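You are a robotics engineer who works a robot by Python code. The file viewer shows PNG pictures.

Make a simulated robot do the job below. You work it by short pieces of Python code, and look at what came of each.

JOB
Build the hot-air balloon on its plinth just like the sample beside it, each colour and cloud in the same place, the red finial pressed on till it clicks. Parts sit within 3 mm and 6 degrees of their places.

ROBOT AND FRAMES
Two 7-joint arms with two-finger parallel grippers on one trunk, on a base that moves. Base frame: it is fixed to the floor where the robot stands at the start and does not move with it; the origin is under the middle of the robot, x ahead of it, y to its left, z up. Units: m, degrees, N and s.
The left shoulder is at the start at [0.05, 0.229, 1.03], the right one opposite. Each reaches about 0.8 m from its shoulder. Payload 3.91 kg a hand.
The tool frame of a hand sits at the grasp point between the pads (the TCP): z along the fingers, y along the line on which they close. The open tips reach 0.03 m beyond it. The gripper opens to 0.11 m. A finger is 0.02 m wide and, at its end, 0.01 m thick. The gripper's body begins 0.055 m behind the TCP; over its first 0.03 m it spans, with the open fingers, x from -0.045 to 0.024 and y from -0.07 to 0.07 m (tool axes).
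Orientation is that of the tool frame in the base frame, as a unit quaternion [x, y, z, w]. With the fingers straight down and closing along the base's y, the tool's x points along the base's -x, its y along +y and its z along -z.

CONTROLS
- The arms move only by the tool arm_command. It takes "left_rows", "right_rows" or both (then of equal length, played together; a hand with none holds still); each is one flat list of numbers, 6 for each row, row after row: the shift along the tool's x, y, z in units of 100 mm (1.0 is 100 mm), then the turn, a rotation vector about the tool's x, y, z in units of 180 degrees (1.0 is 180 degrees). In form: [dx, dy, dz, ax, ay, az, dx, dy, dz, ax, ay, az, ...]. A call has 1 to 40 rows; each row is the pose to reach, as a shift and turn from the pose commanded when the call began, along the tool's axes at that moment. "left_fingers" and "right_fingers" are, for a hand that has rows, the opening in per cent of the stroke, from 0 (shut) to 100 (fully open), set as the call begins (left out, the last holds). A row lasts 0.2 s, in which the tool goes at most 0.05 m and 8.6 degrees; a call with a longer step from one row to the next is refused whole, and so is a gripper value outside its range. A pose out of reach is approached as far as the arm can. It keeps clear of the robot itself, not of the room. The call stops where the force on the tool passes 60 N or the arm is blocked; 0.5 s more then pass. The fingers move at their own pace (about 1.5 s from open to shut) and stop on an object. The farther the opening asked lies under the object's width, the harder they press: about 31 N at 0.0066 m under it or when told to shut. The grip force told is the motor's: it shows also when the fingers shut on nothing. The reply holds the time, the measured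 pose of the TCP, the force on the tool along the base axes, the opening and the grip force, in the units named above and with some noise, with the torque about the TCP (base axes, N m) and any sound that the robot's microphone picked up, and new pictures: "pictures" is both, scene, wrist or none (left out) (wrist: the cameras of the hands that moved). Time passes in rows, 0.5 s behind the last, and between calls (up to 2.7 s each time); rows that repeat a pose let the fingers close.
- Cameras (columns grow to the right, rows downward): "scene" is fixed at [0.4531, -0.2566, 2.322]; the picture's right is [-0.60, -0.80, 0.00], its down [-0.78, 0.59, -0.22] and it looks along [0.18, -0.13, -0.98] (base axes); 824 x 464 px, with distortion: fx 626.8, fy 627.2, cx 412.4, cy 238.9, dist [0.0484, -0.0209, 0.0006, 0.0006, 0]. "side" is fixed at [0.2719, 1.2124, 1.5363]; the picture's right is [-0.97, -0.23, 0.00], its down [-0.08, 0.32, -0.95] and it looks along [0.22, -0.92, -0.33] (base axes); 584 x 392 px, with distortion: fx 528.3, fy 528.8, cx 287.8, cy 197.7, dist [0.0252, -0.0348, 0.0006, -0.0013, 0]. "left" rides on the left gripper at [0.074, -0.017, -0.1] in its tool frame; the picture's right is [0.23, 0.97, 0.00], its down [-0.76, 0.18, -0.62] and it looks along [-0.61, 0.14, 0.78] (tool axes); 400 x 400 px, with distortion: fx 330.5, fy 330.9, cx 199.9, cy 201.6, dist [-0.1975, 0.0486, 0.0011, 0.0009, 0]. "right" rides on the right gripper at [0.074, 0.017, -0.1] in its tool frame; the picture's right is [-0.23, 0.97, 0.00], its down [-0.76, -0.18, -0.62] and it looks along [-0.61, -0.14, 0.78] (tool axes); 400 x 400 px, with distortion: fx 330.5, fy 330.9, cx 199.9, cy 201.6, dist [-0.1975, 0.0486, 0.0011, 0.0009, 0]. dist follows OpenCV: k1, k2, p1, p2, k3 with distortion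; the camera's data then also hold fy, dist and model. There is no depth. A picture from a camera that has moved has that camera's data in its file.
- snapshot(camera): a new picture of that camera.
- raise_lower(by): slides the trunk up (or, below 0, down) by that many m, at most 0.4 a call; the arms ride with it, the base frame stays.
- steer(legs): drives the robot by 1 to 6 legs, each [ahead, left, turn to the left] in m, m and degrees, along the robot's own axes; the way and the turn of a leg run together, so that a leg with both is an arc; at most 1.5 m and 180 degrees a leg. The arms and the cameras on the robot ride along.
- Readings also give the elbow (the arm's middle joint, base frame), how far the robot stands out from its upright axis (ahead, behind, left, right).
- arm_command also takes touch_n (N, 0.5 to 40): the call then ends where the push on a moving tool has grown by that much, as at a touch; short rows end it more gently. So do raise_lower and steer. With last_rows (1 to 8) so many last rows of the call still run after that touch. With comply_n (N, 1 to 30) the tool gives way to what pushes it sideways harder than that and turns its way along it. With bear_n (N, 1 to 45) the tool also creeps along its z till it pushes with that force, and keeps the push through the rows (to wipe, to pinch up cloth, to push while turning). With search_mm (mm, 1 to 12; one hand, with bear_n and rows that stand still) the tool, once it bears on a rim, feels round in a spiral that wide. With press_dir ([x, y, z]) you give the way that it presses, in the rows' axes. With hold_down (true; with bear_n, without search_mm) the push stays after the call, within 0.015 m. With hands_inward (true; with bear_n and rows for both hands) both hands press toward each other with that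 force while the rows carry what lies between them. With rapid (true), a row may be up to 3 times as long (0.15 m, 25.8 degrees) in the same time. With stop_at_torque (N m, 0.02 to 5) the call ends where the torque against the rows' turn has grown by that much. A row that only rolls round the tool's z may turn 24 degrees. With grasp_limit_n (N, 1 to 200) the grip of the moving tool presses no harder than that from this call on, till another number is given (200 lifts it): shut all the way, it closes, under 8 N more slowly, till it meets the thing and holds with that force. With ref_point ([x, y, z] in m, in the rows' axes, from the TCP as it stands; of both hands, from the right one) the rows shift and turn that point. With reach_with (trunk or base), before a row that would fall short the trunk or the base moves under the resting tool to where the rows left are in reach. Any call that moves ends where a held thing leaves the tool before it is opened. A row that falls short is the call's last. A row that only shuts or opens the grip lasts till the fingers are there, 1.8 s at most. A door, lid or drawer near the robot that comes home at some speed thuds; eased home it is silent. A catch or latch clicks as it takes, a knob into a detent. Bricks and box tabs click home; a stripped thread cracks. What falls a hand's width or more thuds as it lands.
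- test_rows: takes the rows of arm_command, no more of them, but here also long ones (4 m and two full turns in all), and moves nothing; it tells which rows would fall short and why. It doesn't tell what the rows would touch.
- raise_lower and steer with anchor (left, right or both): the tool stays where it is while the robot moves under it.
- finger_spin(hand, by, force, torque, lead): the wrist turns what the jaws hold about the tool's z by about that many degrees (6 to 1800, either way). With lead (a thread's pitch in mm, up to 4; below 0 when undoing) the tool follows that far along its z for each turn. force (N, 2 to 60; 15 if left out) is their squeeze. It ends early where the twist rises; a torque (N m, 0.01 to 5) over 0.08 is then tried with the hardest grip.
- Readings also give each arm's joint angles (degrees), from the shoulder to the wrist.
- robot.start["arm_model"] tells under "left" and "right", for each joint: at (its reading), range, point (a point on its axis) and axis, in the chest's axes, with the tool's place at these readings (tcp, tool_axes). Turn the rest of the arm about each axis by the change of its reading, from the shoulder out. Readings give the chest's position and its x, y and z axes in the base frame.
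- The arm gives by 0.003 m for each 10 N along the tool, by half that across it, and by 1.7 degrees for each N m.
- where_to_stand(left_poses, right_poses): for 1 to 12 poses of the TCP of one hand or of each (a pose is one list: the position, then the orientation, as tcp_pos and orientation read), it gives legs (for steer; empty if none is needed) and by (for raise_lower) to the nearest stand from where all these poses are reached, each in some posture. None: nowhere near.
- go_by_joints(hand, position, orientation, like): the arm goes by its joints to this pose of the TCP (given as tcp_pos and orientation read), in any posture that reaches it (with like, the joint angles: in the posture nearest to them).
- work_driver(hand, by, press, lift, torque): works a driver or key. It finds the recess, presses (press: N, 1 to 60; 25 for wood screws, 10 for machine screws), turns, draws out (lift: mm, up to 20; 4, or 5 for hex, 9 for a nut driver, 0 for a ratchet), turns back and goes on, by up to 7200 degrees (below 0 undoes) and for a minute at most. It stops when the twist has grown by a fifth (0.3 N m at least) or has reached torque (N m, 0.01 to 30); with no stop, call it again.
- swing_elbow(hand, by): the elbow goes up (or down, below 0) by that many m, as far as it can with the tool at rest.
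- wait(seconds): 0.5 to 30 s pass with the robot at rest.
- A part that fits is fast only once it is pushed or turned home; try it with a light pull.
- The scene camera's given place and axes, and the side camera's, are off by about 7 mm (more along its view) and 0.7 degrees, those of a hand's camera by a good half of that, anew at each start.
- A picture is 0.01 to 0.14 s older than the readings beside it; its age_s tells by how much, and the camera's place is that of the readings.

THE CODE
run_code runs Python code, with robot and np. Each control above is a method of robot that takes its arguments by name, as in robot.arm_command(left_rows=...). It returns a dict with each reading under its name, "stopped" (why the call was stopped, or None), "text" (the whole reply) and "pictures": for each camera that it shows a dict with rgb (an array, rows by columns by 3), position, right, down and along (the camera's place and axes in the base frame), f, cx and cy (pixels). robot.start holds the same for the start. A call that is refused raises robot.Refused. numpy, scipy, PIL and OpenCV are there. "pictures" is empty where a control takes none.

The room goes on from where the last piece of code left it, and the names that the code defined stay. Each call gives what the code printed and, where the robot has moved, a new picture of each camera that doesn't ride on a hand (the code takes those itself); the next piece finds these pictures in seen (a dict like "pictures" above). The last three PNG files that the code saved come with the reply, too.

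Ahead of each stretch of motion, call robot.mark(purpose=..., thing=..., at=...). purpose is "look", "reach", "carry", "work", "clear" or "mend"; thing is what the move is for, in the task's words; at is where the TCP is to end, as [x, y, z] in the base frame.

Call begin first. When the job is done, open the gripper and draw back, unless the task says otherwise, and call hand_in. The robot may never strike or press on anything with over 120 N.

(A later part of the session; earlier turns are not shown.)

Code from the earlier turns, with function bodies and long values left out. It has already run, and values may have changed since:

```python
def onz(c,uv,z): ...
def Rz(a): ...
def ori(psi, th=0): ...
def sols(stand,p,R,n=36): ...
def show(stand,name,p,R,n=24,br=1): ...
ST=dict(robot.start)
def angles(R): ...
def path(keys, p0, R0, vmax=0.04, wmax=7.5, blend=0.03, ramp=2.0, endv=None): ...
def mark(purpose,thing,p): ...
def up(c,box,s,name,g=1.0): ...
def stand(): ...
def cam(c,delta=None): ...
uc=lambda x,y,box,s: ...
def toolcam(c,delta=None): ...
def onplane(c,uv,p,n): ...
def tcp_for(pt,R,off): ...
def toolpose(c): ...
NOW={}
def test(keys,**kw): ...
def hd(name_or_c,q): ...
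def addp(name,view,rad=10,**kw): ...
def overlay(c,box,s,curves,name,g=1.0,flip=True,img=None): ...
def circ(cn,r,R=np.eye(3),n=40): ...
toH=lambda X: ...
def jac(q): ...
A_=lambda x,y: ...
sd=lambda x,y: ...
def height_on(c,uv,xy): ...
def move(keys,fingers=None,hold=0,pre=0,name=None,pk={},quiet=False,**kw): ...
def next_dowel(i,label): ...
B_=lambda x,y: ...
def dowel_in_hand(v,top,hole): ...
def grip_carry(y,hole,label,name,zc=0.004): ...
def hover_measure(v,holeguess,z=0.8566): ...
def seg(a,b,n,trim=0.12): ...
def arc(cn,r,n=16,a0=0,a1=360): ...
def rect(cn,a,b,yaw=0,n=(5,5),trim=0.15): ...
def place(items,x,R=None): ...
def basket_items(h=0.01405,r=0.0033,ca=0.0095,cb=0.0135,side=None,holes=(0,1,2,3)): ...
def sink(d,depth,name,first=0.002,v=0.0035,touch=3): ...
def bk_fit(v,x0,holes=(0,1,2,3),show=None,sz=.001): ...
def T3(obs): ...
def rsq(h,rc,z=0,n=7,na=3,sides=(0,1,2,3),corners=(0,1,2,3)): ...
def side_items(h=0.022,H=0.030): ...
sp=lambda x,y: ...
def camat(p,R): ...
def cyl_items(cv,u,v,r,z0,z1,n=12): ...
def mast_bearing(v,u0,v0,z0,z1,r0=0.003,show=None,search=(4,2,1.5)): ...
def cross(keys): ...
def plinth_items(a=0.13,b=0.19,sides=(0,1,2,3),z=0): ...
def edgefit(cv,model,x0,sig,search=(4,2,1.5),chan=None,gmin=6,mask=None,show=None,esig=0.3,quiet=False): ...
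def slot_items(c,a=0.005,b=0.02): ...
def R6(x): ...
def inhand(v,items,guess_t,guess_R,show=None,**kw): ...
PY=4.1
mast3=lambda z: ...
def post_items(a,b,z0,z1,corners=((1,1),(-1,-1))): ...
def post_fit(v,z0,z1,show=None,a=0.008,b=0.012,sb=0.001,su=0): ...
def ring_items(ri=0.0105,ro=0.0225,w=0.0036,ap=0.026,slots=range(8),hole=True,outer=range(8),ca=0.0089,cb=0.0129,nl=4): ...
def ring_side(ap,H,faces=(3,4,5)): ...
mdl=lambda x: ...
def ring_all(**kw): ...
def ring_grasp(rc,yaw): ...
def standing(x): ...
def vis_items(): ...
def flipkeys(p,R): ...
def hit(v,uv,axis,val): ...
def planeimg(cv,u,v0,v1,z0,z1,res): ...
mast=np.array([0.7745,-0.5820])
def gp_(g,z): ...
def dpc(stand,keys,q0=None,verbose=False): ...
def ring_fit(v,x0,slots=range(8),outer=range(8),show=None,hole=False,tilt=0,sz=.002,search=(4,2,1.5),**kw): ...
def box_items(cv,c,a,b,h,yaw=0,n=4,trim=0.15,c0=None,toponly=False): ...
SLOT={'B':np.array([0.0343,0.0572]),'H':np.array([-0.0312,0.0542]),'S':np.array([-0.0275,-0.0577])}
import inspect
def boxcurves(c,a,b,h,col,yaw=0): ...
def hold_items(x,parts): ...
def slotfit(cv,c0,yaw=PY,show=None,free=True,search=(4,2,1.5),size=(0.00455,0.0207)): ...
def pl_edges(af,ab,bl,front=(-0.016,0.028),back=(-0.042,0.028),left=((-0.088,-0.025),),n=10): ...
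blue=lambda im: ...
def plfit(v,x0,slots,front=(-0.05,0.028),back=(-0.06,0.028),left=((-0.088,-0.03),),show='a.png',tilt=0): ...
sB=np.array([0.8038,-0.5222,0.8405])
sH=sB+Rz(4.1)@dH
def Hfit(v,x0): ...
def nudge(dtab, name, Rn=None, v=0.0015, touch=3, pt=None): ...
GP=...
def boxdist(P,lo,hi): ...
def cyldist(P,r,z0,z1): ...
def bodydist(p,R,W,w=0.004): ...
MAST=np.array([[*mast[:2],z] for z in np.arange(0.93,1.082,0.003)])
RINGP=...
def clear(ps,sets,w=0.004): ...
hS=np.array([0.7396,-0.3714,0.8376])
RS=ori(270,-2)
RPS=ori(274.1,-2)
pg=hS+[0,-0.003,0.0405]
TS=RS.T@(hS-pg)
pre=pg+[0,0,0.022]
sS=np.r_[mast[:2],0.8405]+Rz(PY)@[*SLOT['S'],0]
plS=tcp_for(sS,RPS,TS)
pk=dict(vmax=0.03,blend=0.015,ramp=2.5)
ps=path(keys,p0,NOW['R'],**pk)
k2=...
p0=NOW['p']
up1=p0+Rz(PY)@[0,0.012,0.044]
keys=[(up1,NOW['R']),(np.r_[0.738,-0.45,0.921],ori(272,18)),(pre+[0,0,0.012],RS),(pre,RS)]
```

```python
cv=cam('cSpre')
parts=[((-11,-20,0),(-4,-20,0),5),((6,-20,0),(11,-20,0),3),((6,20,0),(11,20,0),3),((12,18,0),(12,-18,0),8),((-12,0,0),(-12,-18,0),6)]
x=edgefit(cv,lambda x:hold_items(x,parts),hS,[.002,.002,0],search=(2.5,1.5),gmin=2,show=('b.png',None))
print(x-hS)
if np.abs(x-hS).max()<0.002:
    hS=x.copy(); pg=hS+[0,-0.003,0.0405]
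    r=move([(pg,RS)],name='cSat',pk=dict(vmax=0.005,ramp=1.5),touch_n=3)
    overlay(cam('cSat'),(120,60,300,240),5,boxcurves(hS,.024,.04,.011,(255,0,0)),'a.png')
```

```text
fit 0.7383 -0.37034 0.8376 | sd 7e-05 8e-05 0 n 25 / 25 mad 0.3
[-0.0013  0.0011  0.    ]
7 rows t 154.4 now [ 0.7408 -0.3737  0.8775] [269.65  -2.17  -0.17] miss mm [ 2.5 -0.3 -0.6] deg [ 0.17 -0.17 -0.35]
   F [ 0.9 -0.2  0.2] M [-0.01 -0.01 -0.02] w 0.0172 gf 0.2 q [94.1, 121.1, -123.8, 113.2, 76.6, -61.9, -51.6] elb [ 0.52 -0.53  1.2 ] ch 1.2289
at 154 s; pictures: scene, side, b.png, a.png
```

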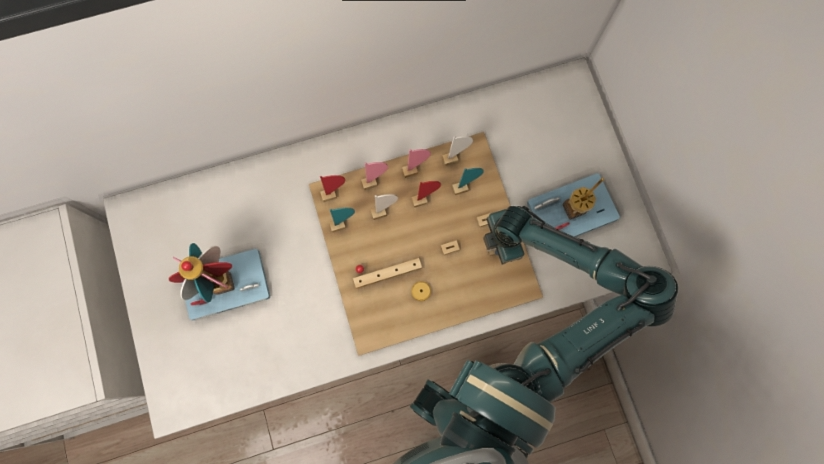

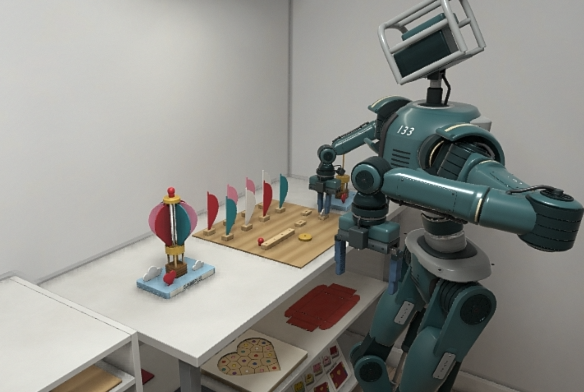

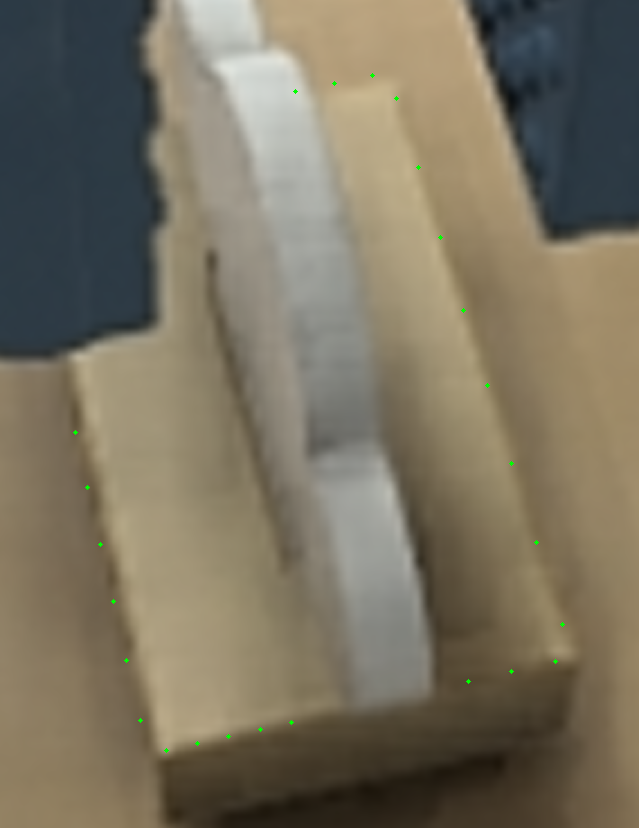

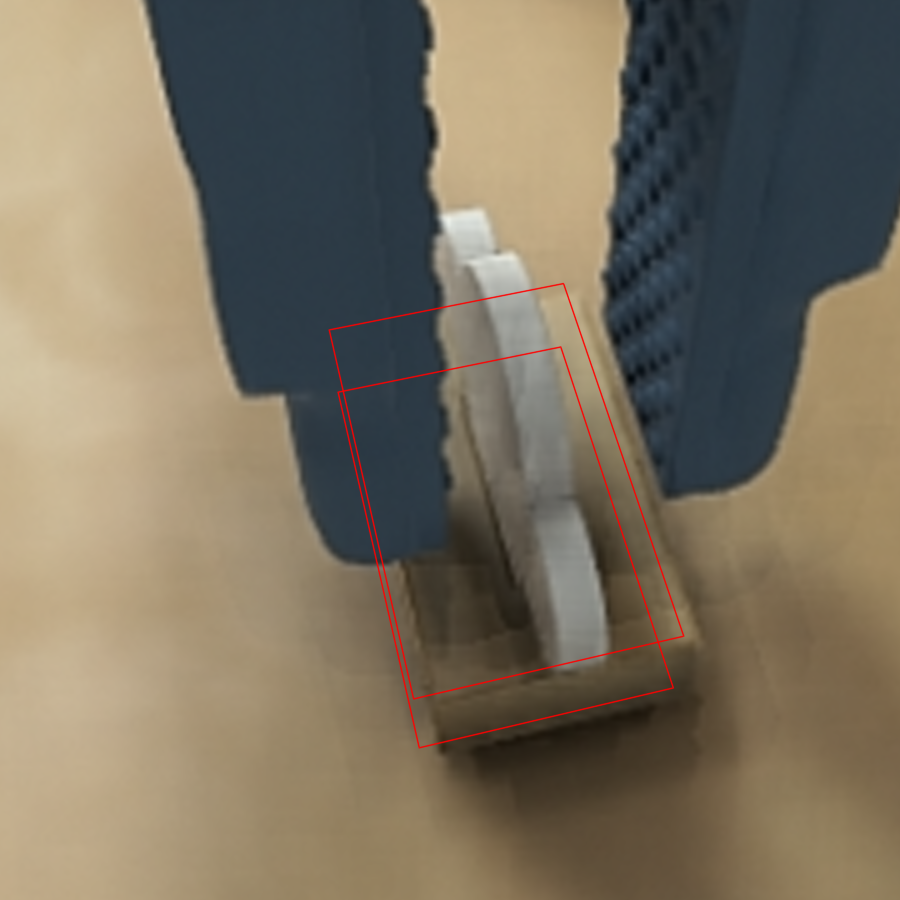

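```python
cv=cam('cSat'); p,R=toolpose('cSat')
def hitems2(x):
    a,b=x[4]/2*1000,x[5]/2*1000
    parts=[((-a+1,-b,0),(-4,-b,0),5),((6,-b,0),(a-1,-b,0),3),((8,b,0),(a-1,b,0),2),((a,18,0),(a,10,0),3),((a,-7,0),(a,-18,0),4),((-a,-8,0),(-a,-18,0),5),((-a+1,-b,-11),(a-1,-b,-11),6),((-2.35,8,0),(-2.35,-8,0),6)]
    return place(hold_items(np.zeros(3),parts),x)
x=edgefit(cv,hitems2,[0.7397,-0.3706,0.8376,0,.0235,.04],[.002,.002,.0005,.3,.0005,.0005],search=(2,1.5),gmin=2,show=('b.png',None))
print('tool',R.T@(x[:3]-p)*1000)
box=(170,90,230,180); up(cv,box,10,'a.png',0.6)
```

```text
fit 0.7397 -0.37147 0.8375 0.16323 0.02341 0.039559 | sd 9e-05 0.0003 0.0005 0.3 0.0002 0.0002 n 34 / 34 mad 0.28
tool [-0.6711  1.2364 40.0837]
at 154 s; pictures: b.png, a.png
```

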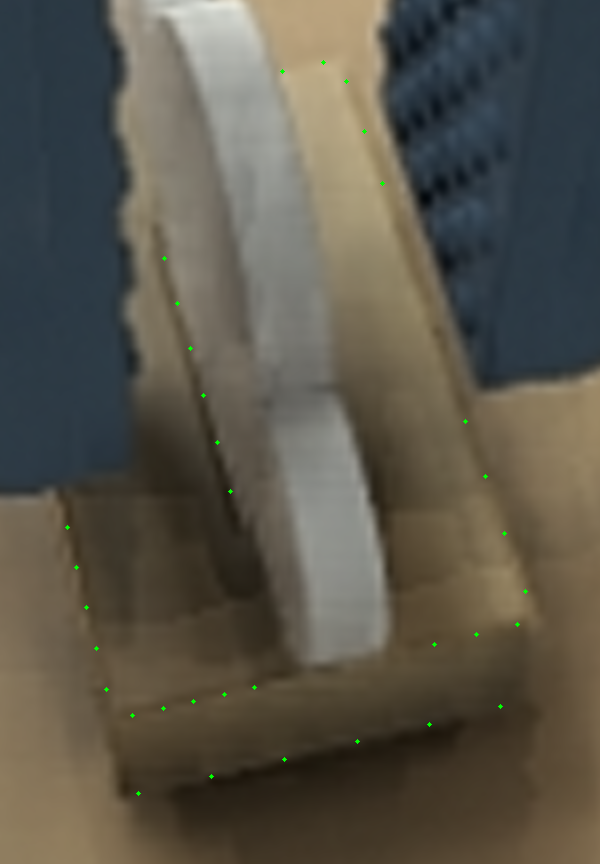

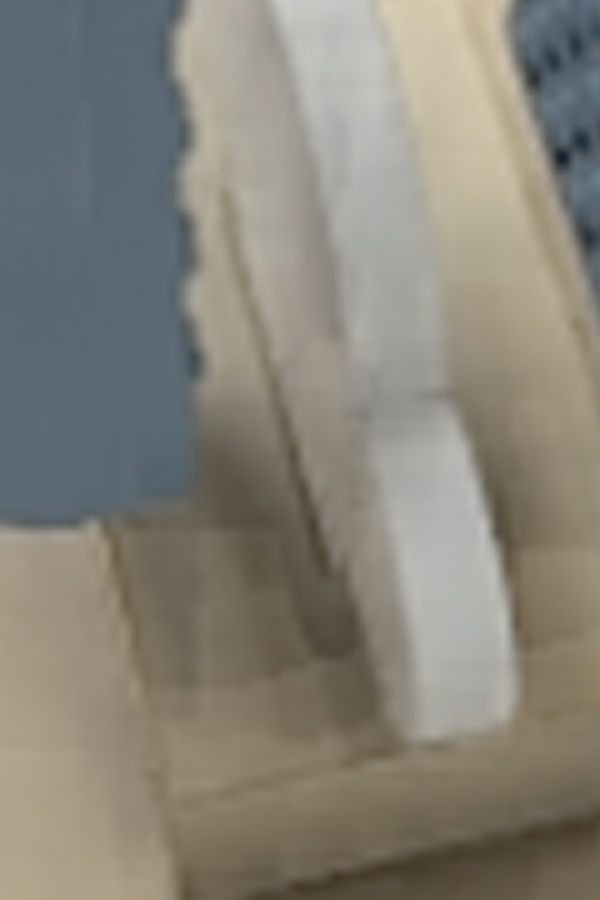

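```python
A=[onz(cv,uc(a,b,box,10),x[2]) for a,b in [(224,185),(329,575)]]; print(np.round((np.array(A)-x[:3])*1000,1))
r=move([(NOW['p']+[-0.0011,0,0],NOW['R'])],fingers=0,hold=3,name='cSgrip',pk=dict(vmax=0.01,ramp=0))
cv=cam('cSgrip'); p,R=toolpose('cSgrip')
def hitems3(x):
    a,b=x[4]/2*1000,x[5]/2*1000
    parts=[((-a+1,-b,0),(-4,-b,0),5),((6,-b,0),(a-1,-b,0),3),((a,-7,0),(a,-18,0),4),((-a,-8,0),(-a,-18,0),5),((-a+1,-b,-11),(a-1,-b,-11),6)]
    return place(hold_items(np.zeros(3),parts),x)
x2=edgefit(cv,hitems3,x,[.002,.002,0,.3,0,0],search=(3,2,1.5),gmin=2,show=('b.png',None)); print('tool',R.T@(x2[:3]-p)*1000)
up(cv,box,10,'a.png',0.6)
```

```text
[[ -2.3  10.8   0. ]
 [ -2.5 -10.6   0. ]]
4 rows t 155.2 now [ 0.7375 -0.3744  0.8776] [269.73  -1.65  -0.02] miss mm [-2.2 -0.7  0.1] deg [-0.52  0.15  0.08]
   F [-0.7 -0.8 -0.4] M [-0.01  0.02 -0.03] w 0.0029 gf 30.8 q [93.9, 121.0, -123.8, 113.4, 76.2, -62.2, -51.1] elb [ 0.52 -0.53  1.2 ] ch 1.229
fit 0.74111 -0.37193 0.8375 0.18721 0.02341 0.039559 | sd 0.0001 6e-05 0 0.3 0 0 n 17 / 23 mad 0.23
tool [-1.3433 -3.5572 40.1417]
at 155 s; pictures: scene, side, b.png, a.png
```

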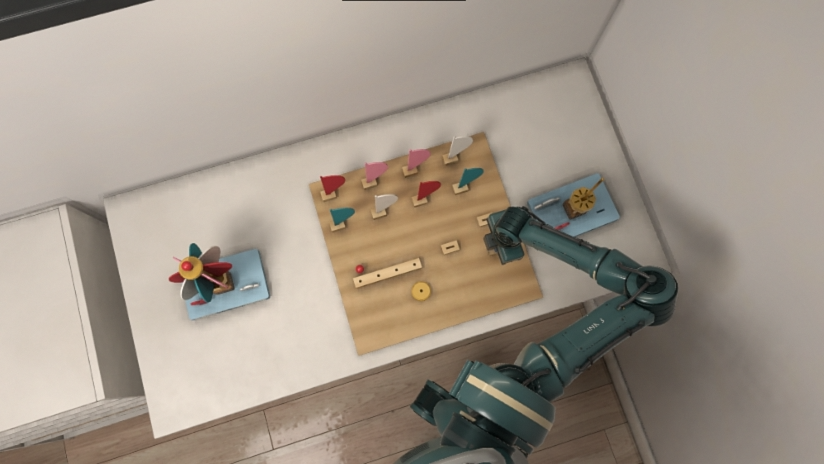

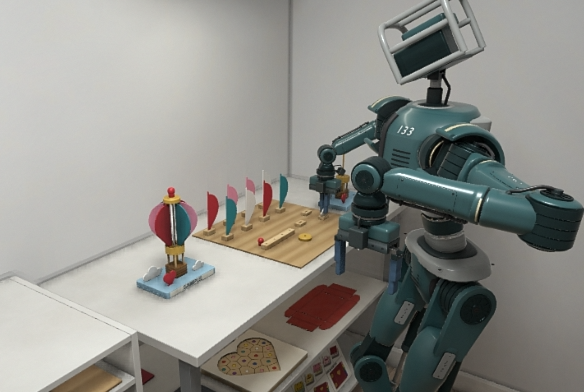

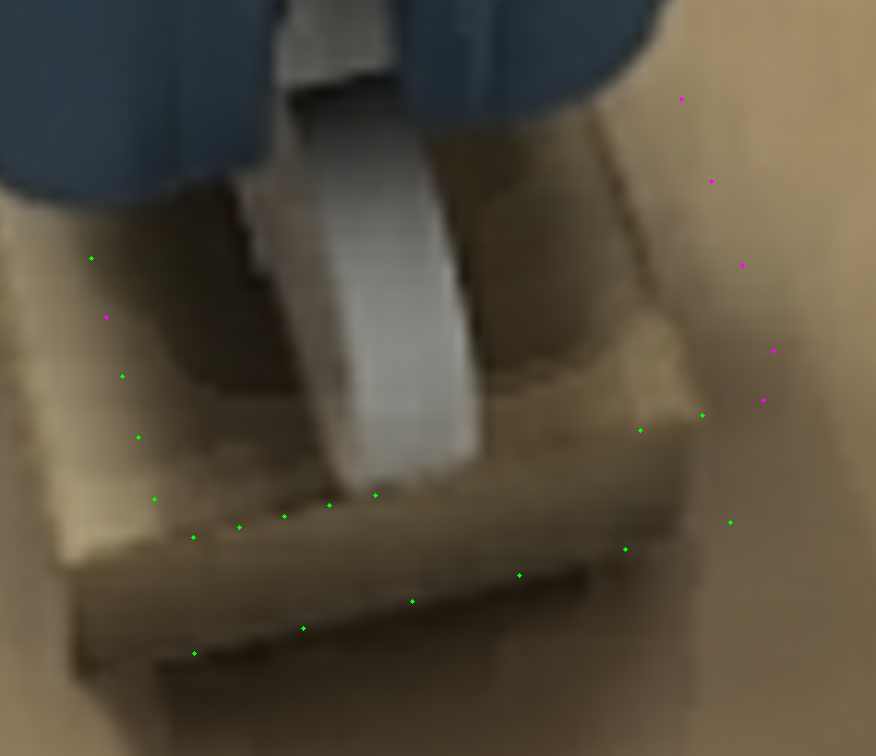

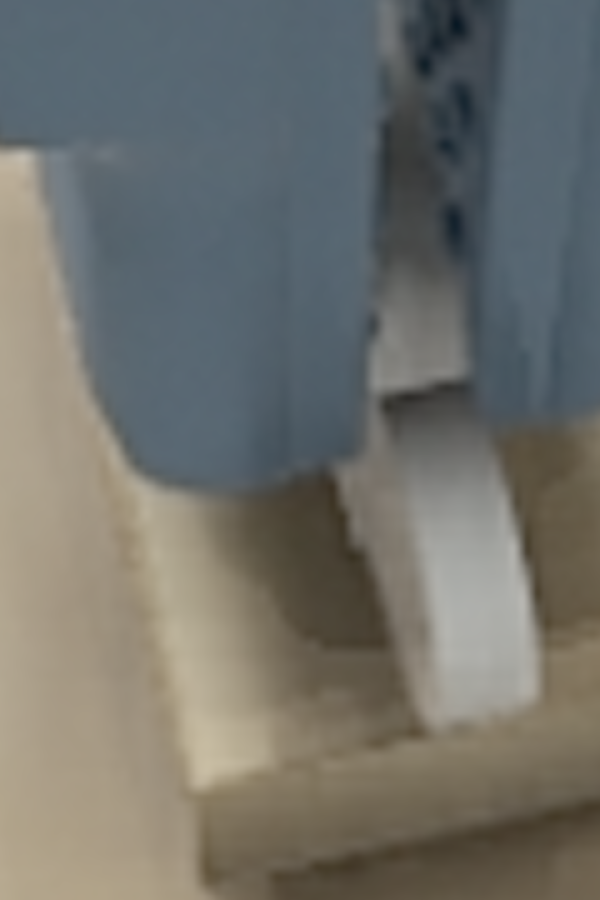

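```python
g0=p+R@np.array([-0.0012,0,0.0401])
x2=edgefit(cv,hitems3,[*g0,*x[3:]],[.002,.002,0,.3,0,0],search=(2,1.5),gmin=2,show=('b.png',None)); TAB=R.T@(x2[:3]-p); print('tool',TAB*1000)
print('tab end',R.T@(onz(cv,uc(350,545,box,10),x2[2])-p)*1000)
TAB[1]=0; RPS=ori(274.1,-1.8)
plS=tcp_for(sS,RPS,TAB); way=plS+Rz(PY)@[-0.032,0,0.022]; p0=NOW['p']
keys=[(p0+[0,0,0.034],NOW['R']),(np.r_[0.684,-0.475,0.914],RS),(np.r_[0.682,-0.635,0.912],RPS),(way,RPS)]
pk=dict(vmax=0.028,blend=0.02,ramp=3.5)
ps=path(keys,p0,NOW['R'],**pk); print(np.round([(q[0]-p0)*1000 for q in ps],1)[:5])
HEART=np.array([sH+Rz(PY)@[0,b,z] for b in(-.022,0,.022) for z in(.01,.025,.037)])
clear(path(keys,p0,NOW['R'],vmax=0.005,blend=0.02),dict(mast=MAST,ring=RINGP,heart=HEART)); test(keys,**pk)
```

```text
fit 0.73786 -0.37191 0.83754 0.020241 0.02341 0.039559 | sd 0.0001 7e-05 0 0.3 0 0 n 23 / 23 mad 0.26
tool [-1.3546 -0.3037 40.1046]
tab end [ 8.639   2.3903 39.8152]
[[  0.   -0.    3.8]
 [  0.    0.   15.2]
 [ -3.9  -7.3  31.4]
 [-16.1 -30.3  34.7]
 [-28.6 -53.8  35.3]]
{'mast': (np.float64(30.5), 'rail', 44), 'ring': (np.float64(27.9), 'rail', 68), 'heart': (np.float64(41.4), 'fing', 33), 'wall v': np.float64(-0.7499)}
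16 rows: every row is in reach
at 155 s; pictures: scene, side, b.png
```

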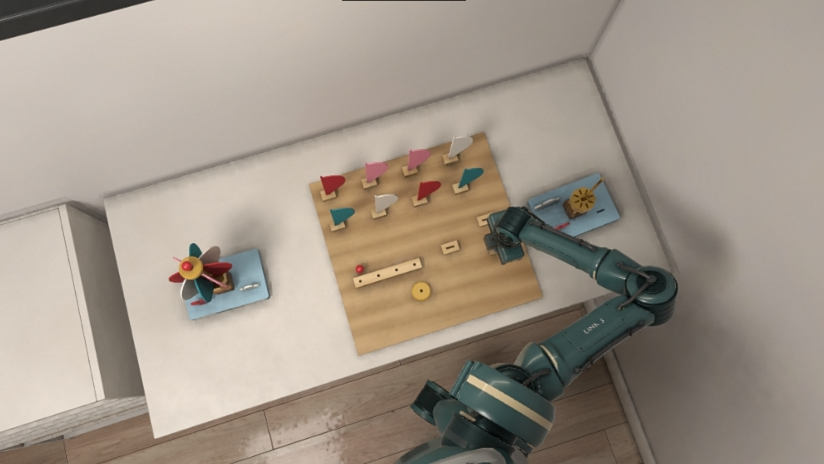

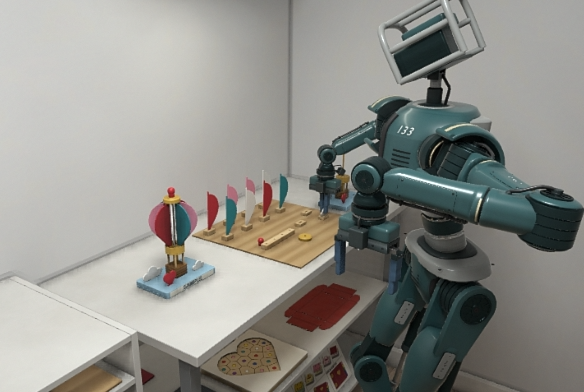

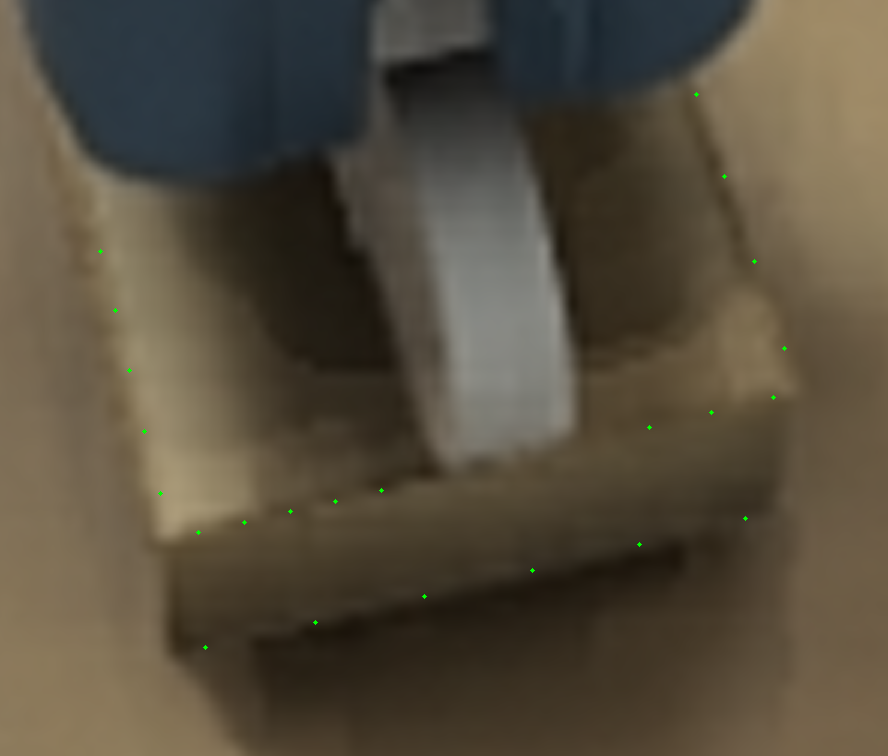

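```python
mark('carry','small cloud',plS)
r=move(keys,name='cSway',pk=pk)
up(cam('cSway'),(0,0,400,400),2.5,'a.png')
```

```text
16 rows t 158.9 now [ 0.7212 -0.6456  0.901 ] [273.9   -1.79   0.22] miss mm [ 1.7  0.9 -1.5] deg [-0.02  0.22 -0.2 ]
   F [-0.3 -0.5  0.5] M [0.01 0.05 0.  ] w 0.0029 gf 31.0 q [90.5, 130.4, -117.2, 70.3, 101.0, -65.6, -114.2] elb [ 0.47 -0.54  1.22] ch 1.2259
at 159 s; pictures: scene, side, a.png
```

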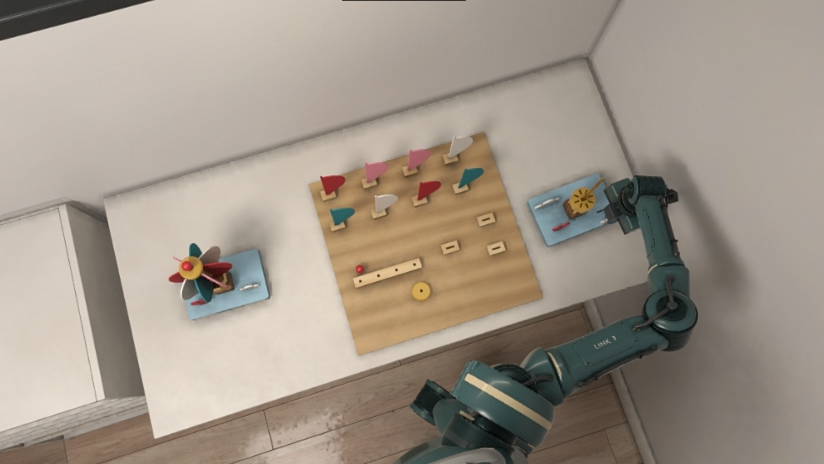

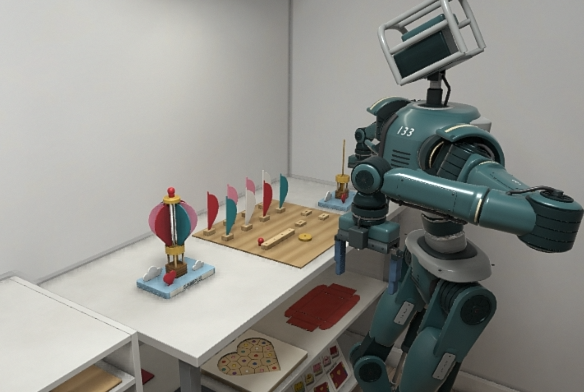

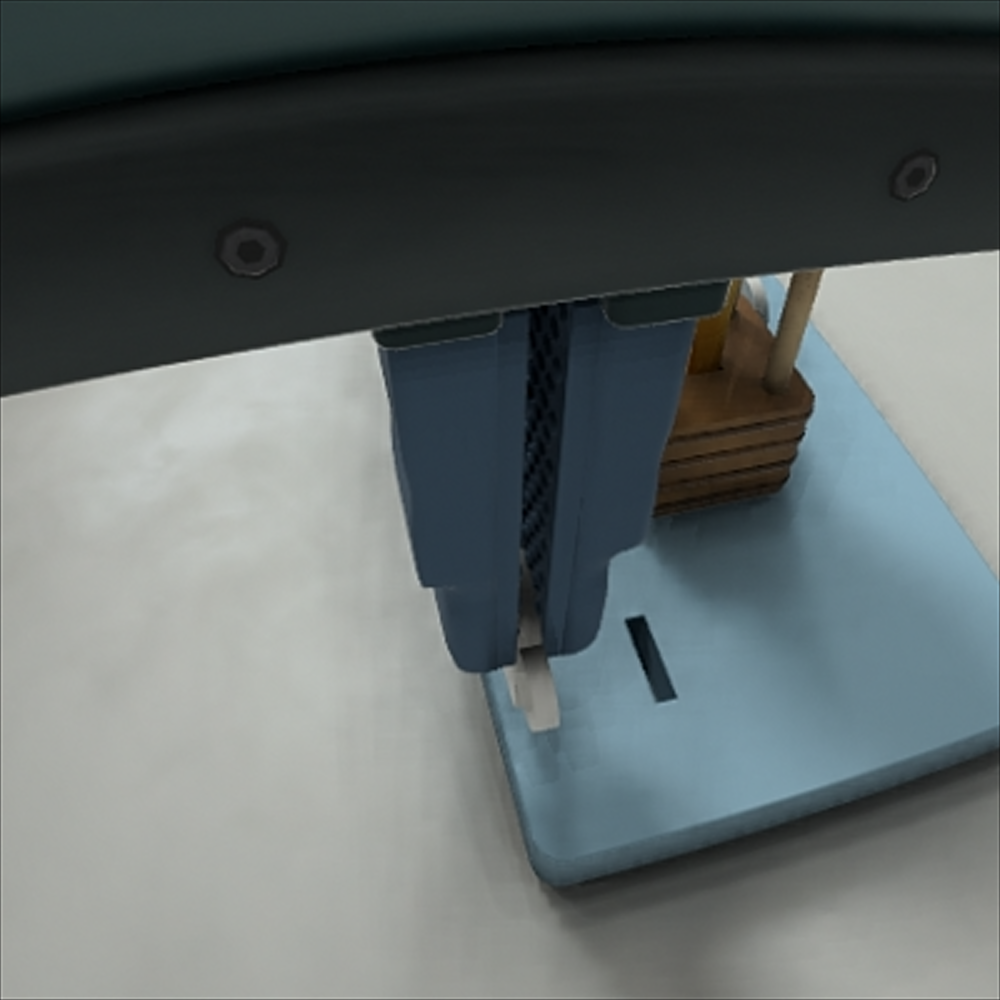

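```python
cv=cam('cSway'); p,R=toolpose('cSway')
xs=slotfit(cv,sS,show=('b.png',None),search=(6,3,1.5))
for nm,pp in dict(front=[(500,735),(515,785),(527,825)],right=[(600,849),(750,803),(950,742)],back=[(830,350),(900,440),(980,555)]).items():
    X=np.array([onz(cv,uc(x,y,(0,0,400,400),2.5),xs[2]) for x,y in pp]); print(nm,np.round((X-xs[:3])@Rz(PY)*1000,1).tolist())
up(cv,(160,90,230,160),12,'a.png')
print(Rz(-PY)@(xs[:3]-sB))
```

```text
fit 0.75085 -0.6414 0.8405 3.9522 0.0046184 0.020874 | sd 5e-05 9e-05 0 0.5 0.0001 0.0002 n 16 / 16 mad 0.07
front [[-34.8, -9.1, 0.0], [-34.5, -19.9, 0.0], [-34.3, -28.2, 0.0]]
right [[-22.4, -36.0, 0.0], [8.1, -35.4, 0.0], [54.3, -36.4, 0.0]]
back [[89.0, 82.6, 0.0], [89.7, 44.0, 0.0], [89.3, 4.1, 0.0]]
[-0.0613 -0.1151  0.    ]
at 159 s; pictures: b.png, a.png
```

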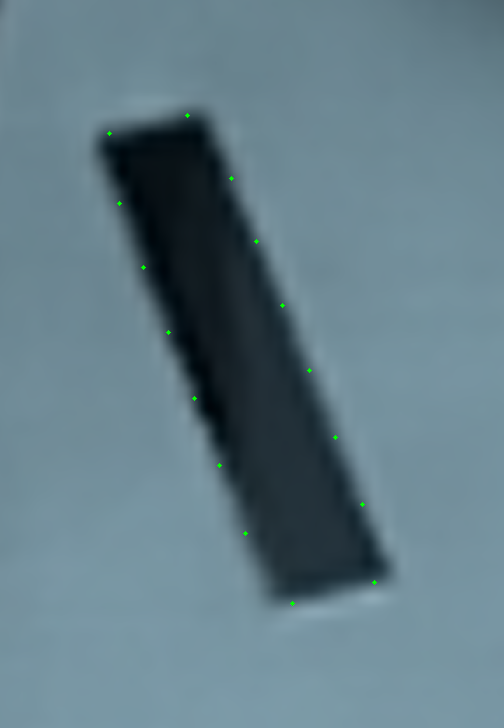

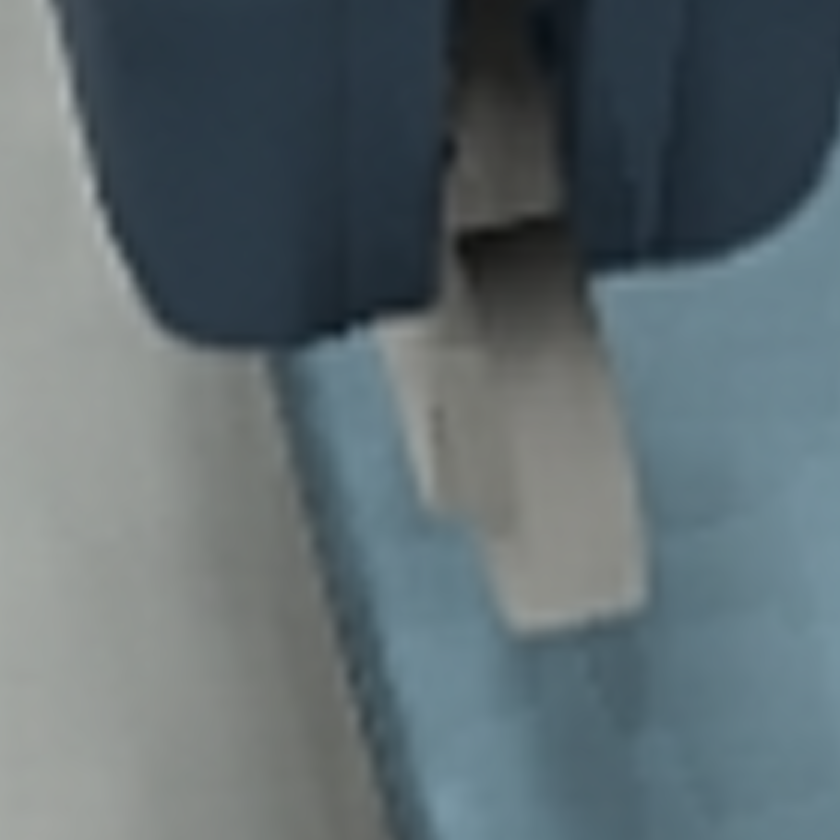

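```python
tc=toolcam('cSway'); box=(160,90,230,160)
print('tab corner',onplane(tc,uc(428,515,box,12),np.array([0,0,0.0511]),np.array([0,0,1.]))*1000)
def s_edges(af,ab,br,bb,front=(-0.028,-0.008),back=(0.005,0.085),right=(-0.02,0.05),n=14):
    return [(*seg([af,front[0],0],[af,front[1],0],n//2,0),0),(*seg([ab,back[0],0],[ab,back[1],0],n,0),0),(*seg([right[0],br,0],[right[1],br,0],n,0),0),(*seg([right[0],bb,-0.018],[right[1],bb,-0.018],n,0),0)]
E=edgefit(cv,lambda x:place(s_edges(*x[:4]),np.r_[xs[:3],x[4]]),[-0.0345,0.0893,-0.0358,-0.0358,PY],[.002,.002,.002,.002,1],gmin=3,search=(2,1.5),show=('a.png',None))
hov=tcp_for(xs[:3]+[0,0,0.0148],RPS,TAB)
keys=[(hov+[0,0,0.006],RPS),(hov,RPS)]
clear(path(keys,NOW['p'],NOW['R'],vmax=0.005,blend=0.005),dict(mast=MAST,ring=RINGP))
```

```text
tab corner [ 7.7946  1.6758 51.1   ]
fit -0.033854 0.089803 -0.036524 -0.0358 3.8164 | sd 8e-05 0.0001 5e-05 0.002 0.1 n 35 / 49 mad 0.08
{'mast': (np.float64(20.3), 'wrist', 7), 'ring': (np.float64(19.2), 'block', 8), 'wall v': np.float64(-0.7488)}
at 159 s; pictures: a.png
```

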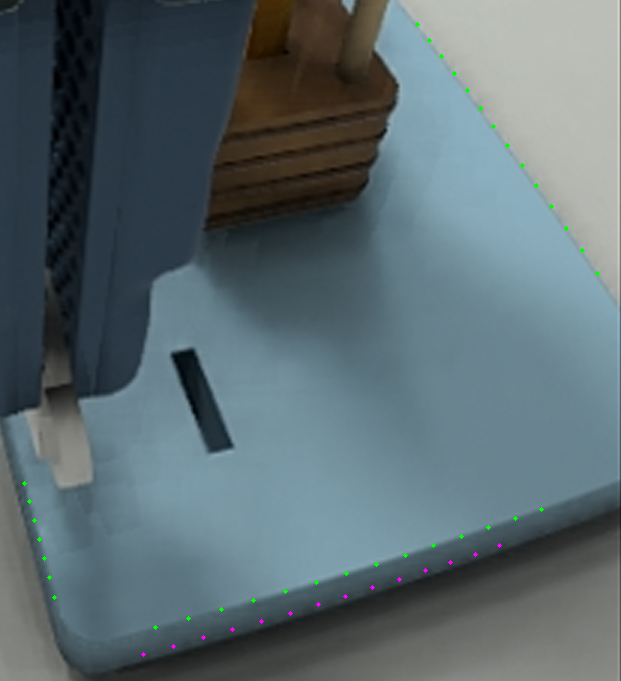

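```python
r=move(keys,name='cShov',pk=dict(vmax=0.006,blend=0.005,ramp=1.5),touch_n=3)
def Sfit(v,x0):
    cv=cam(v); it=s_edges(-0.03385,0.0898,-0.0365,0,front=(-0.028,0.04),back=(0.0,0.08),right=(-0.02,0.07),n=20)[:3]
    x=edgefit(cv,lambda x:place(it,x),[*x0[:3],PY],[.003,.003,.002,1],gmin=3,search=(4,2,1.5),show=('a.png',None))
    p,R=toolpose(v); e=Rz(-x[3])@(p+R@TAB-x[:3]); print('tab - slot',e*1000,'yaw err',angles(R)[0]-270-x[3])
    C=np.array([[a,b,0] for a,b in((.00235,.0104),(-.00235,.0104),(-.00235,-.0104),(.00235,-.0104))])@Rz(x[3]).T+x[:3]
    overlay(cv,(160,90,230,160),12,[(C,(255,0,0),True)],'b.png'); return x,e
x,e=Sfit('cShov',xs)
```

```text
7 rows t 160.7 now [ 0.7514 -0.644   0.8974] [274.46  -2.27  -0.03] miss mm [0.3 0.1 2.1] deg [0.47 0.01 0.36]
   F [-0.3  0.9  1.1] M [ 0.01 -0.02 -0.01] w 0.0029 gf 31.2 q [93.7, 125.0, -119.0, 63.7, 102.4, -66.8, -115.8] elb [ 0.5  -0.54  1.2 ] ch 1.2259
fit 0.75102 -0.6411 0.83934 4.0473 | sd 6e-05 7e-05 0.0001 0.07 n 49 / 50 mad 0.14
tab - slot [ 0.1525  0.0768 18.0605] yaw err 0.4093968135263655
at 161 s; pictures: scene, side, a.png, b.png
```

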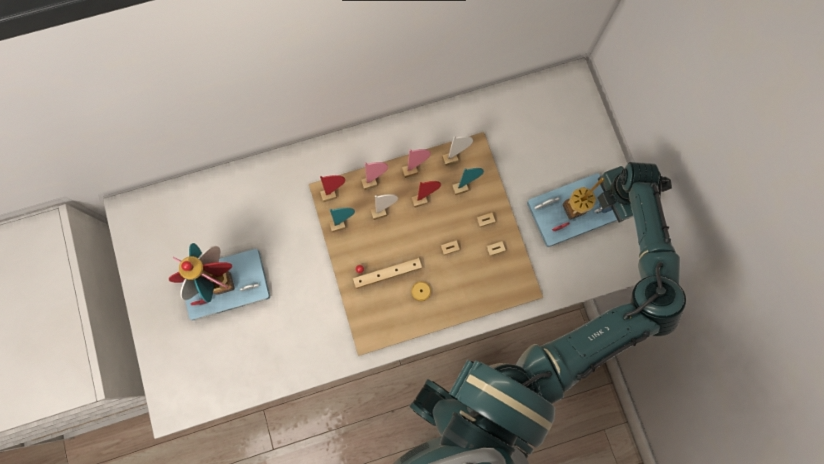

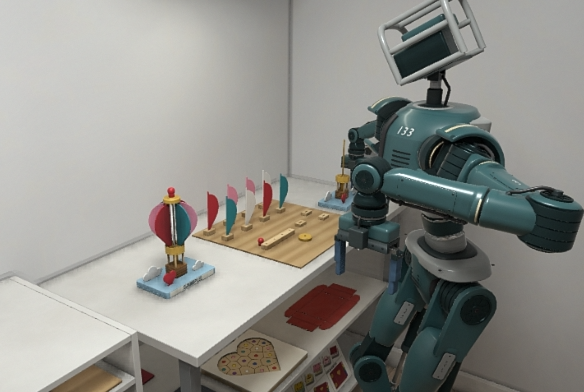

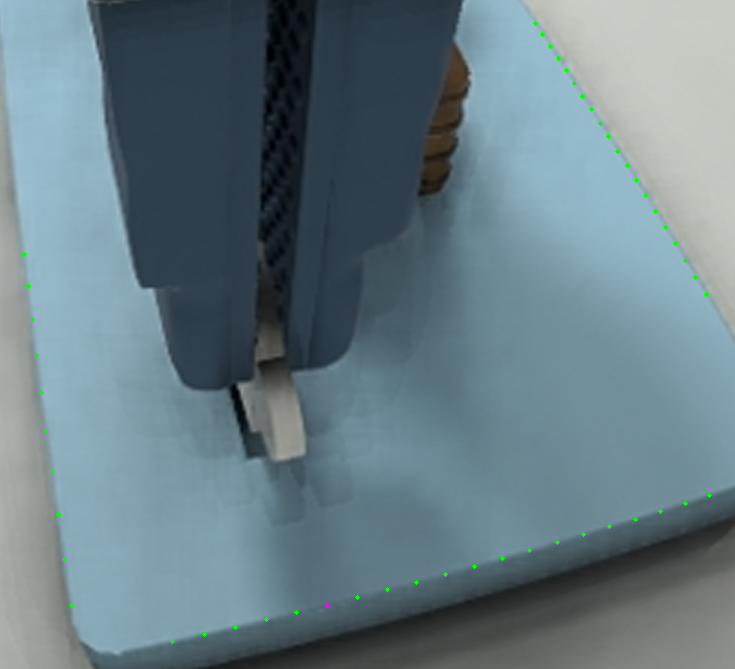

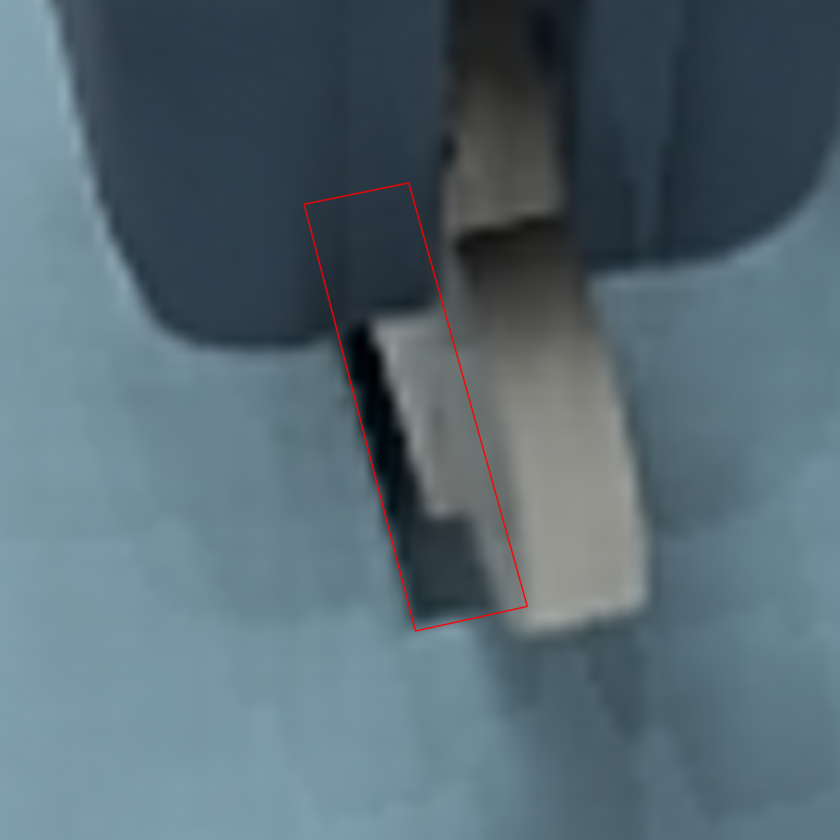

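```python
r=nudge(Rz(PY)@np.array([-e[0],-e[1],-0.0055]),'cSmid',v=0.002)
x,e=Sfit('cSmid',x)
```

```text
4 rows t 161.9 now [ 0.75   -0.6443  0.8915] [274.5   -2.31  -0.05] miss mm [-1.2 -0.2 -0.4] deg [ 0.04 -0.02  0.04]
   F [ 0.  -0.3  0.4] M [ 0.01 -0.04  0.  ] w 0.0029 gf 31.7 q [94.6, 124.7, -120.4, 63.0, 102.5, -66.2, -116.1] elb [ 0.5  -0.54  1.21] ch 1.2259
fit 0.75043 -0.64113 0.8405 4.0785 | sd 7e-05 8e-05 0.0002 0.08 n 49 / 50 mad 0.19
tab - slot [-0.6297 -0.1287 10.9604] yaw err 0.42166399229219387
at 162 s; pictures: scene, side, a.png, b.png
```

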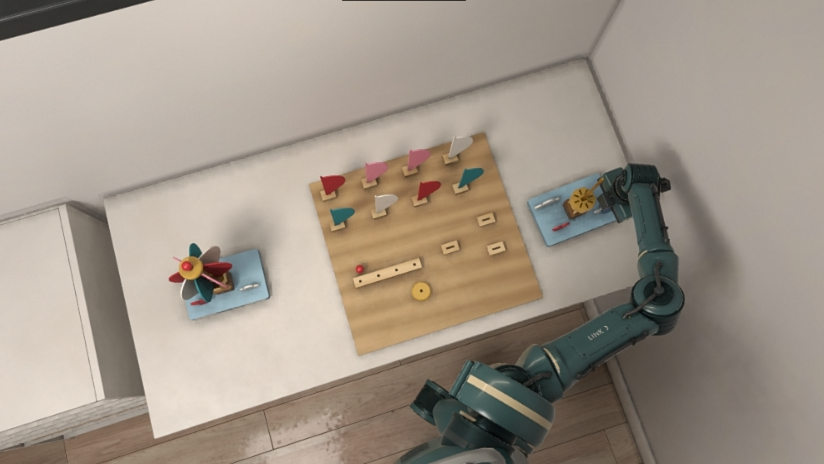

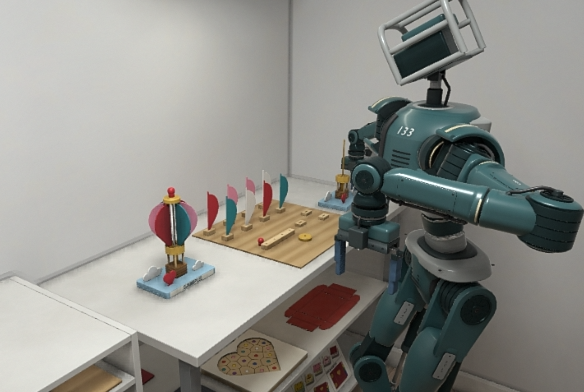

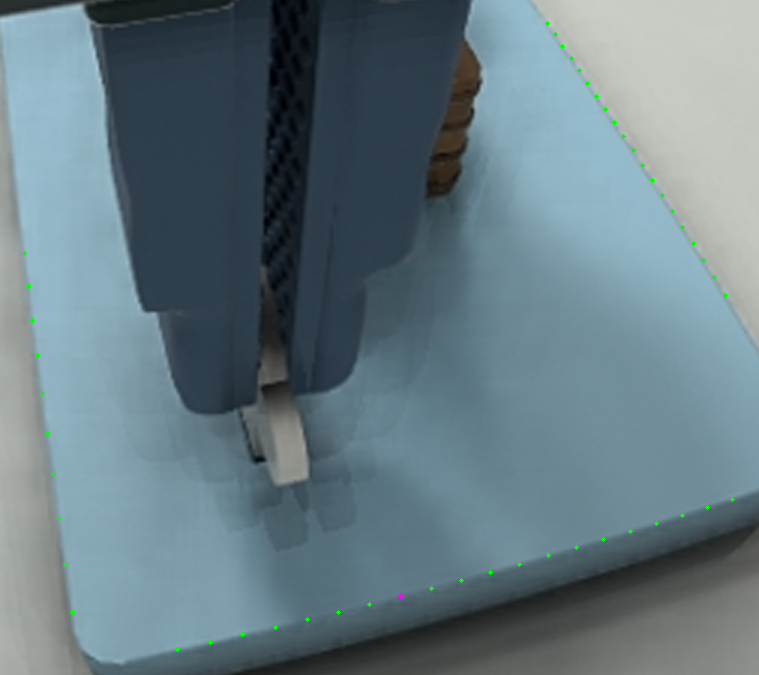

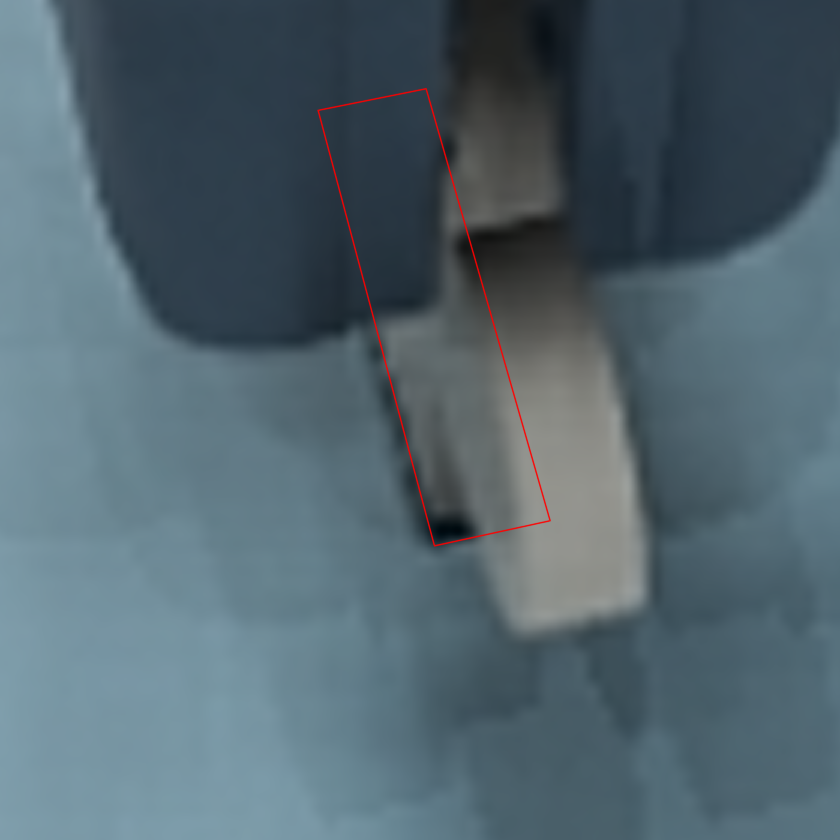

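```python
r=sink(Rz(PY)@[0.0002,-0.0001,0],0.0118,'cSdown',first=0.0004,v=0.002,touch=5)
x,e=Sfit('cSdown',x)
```

```text
7 rows t 163.4 now [ 0.7504 -0.6451  0.8804] [274.42  -2.15   0.06] miss mm [ 0.2 -0.8  0.8] deg [-0.16  0.1  -0.08]
   F [1.5 0.3 1.7] M [-0.01 -0.01 -0.01] w 0.0029 gf 31.1 q [96.7, 124.1, -123.0, 61.5, 102.6, -65.1, -116.7] elb [ 0.51 -0.54  1.2 ] ch 1.2259
fit 0.75071 -0.64173 0.84048 4.0075 | sd 9e-05 7e-05 0.0001 0.07 n 49 / 50 mad 0.14
tab - slot [-0.6374 -0.5211 -0.0699] yaw err 0.4122826944890621
at 163 s; pictures: scene, side, a.png, b.png
```

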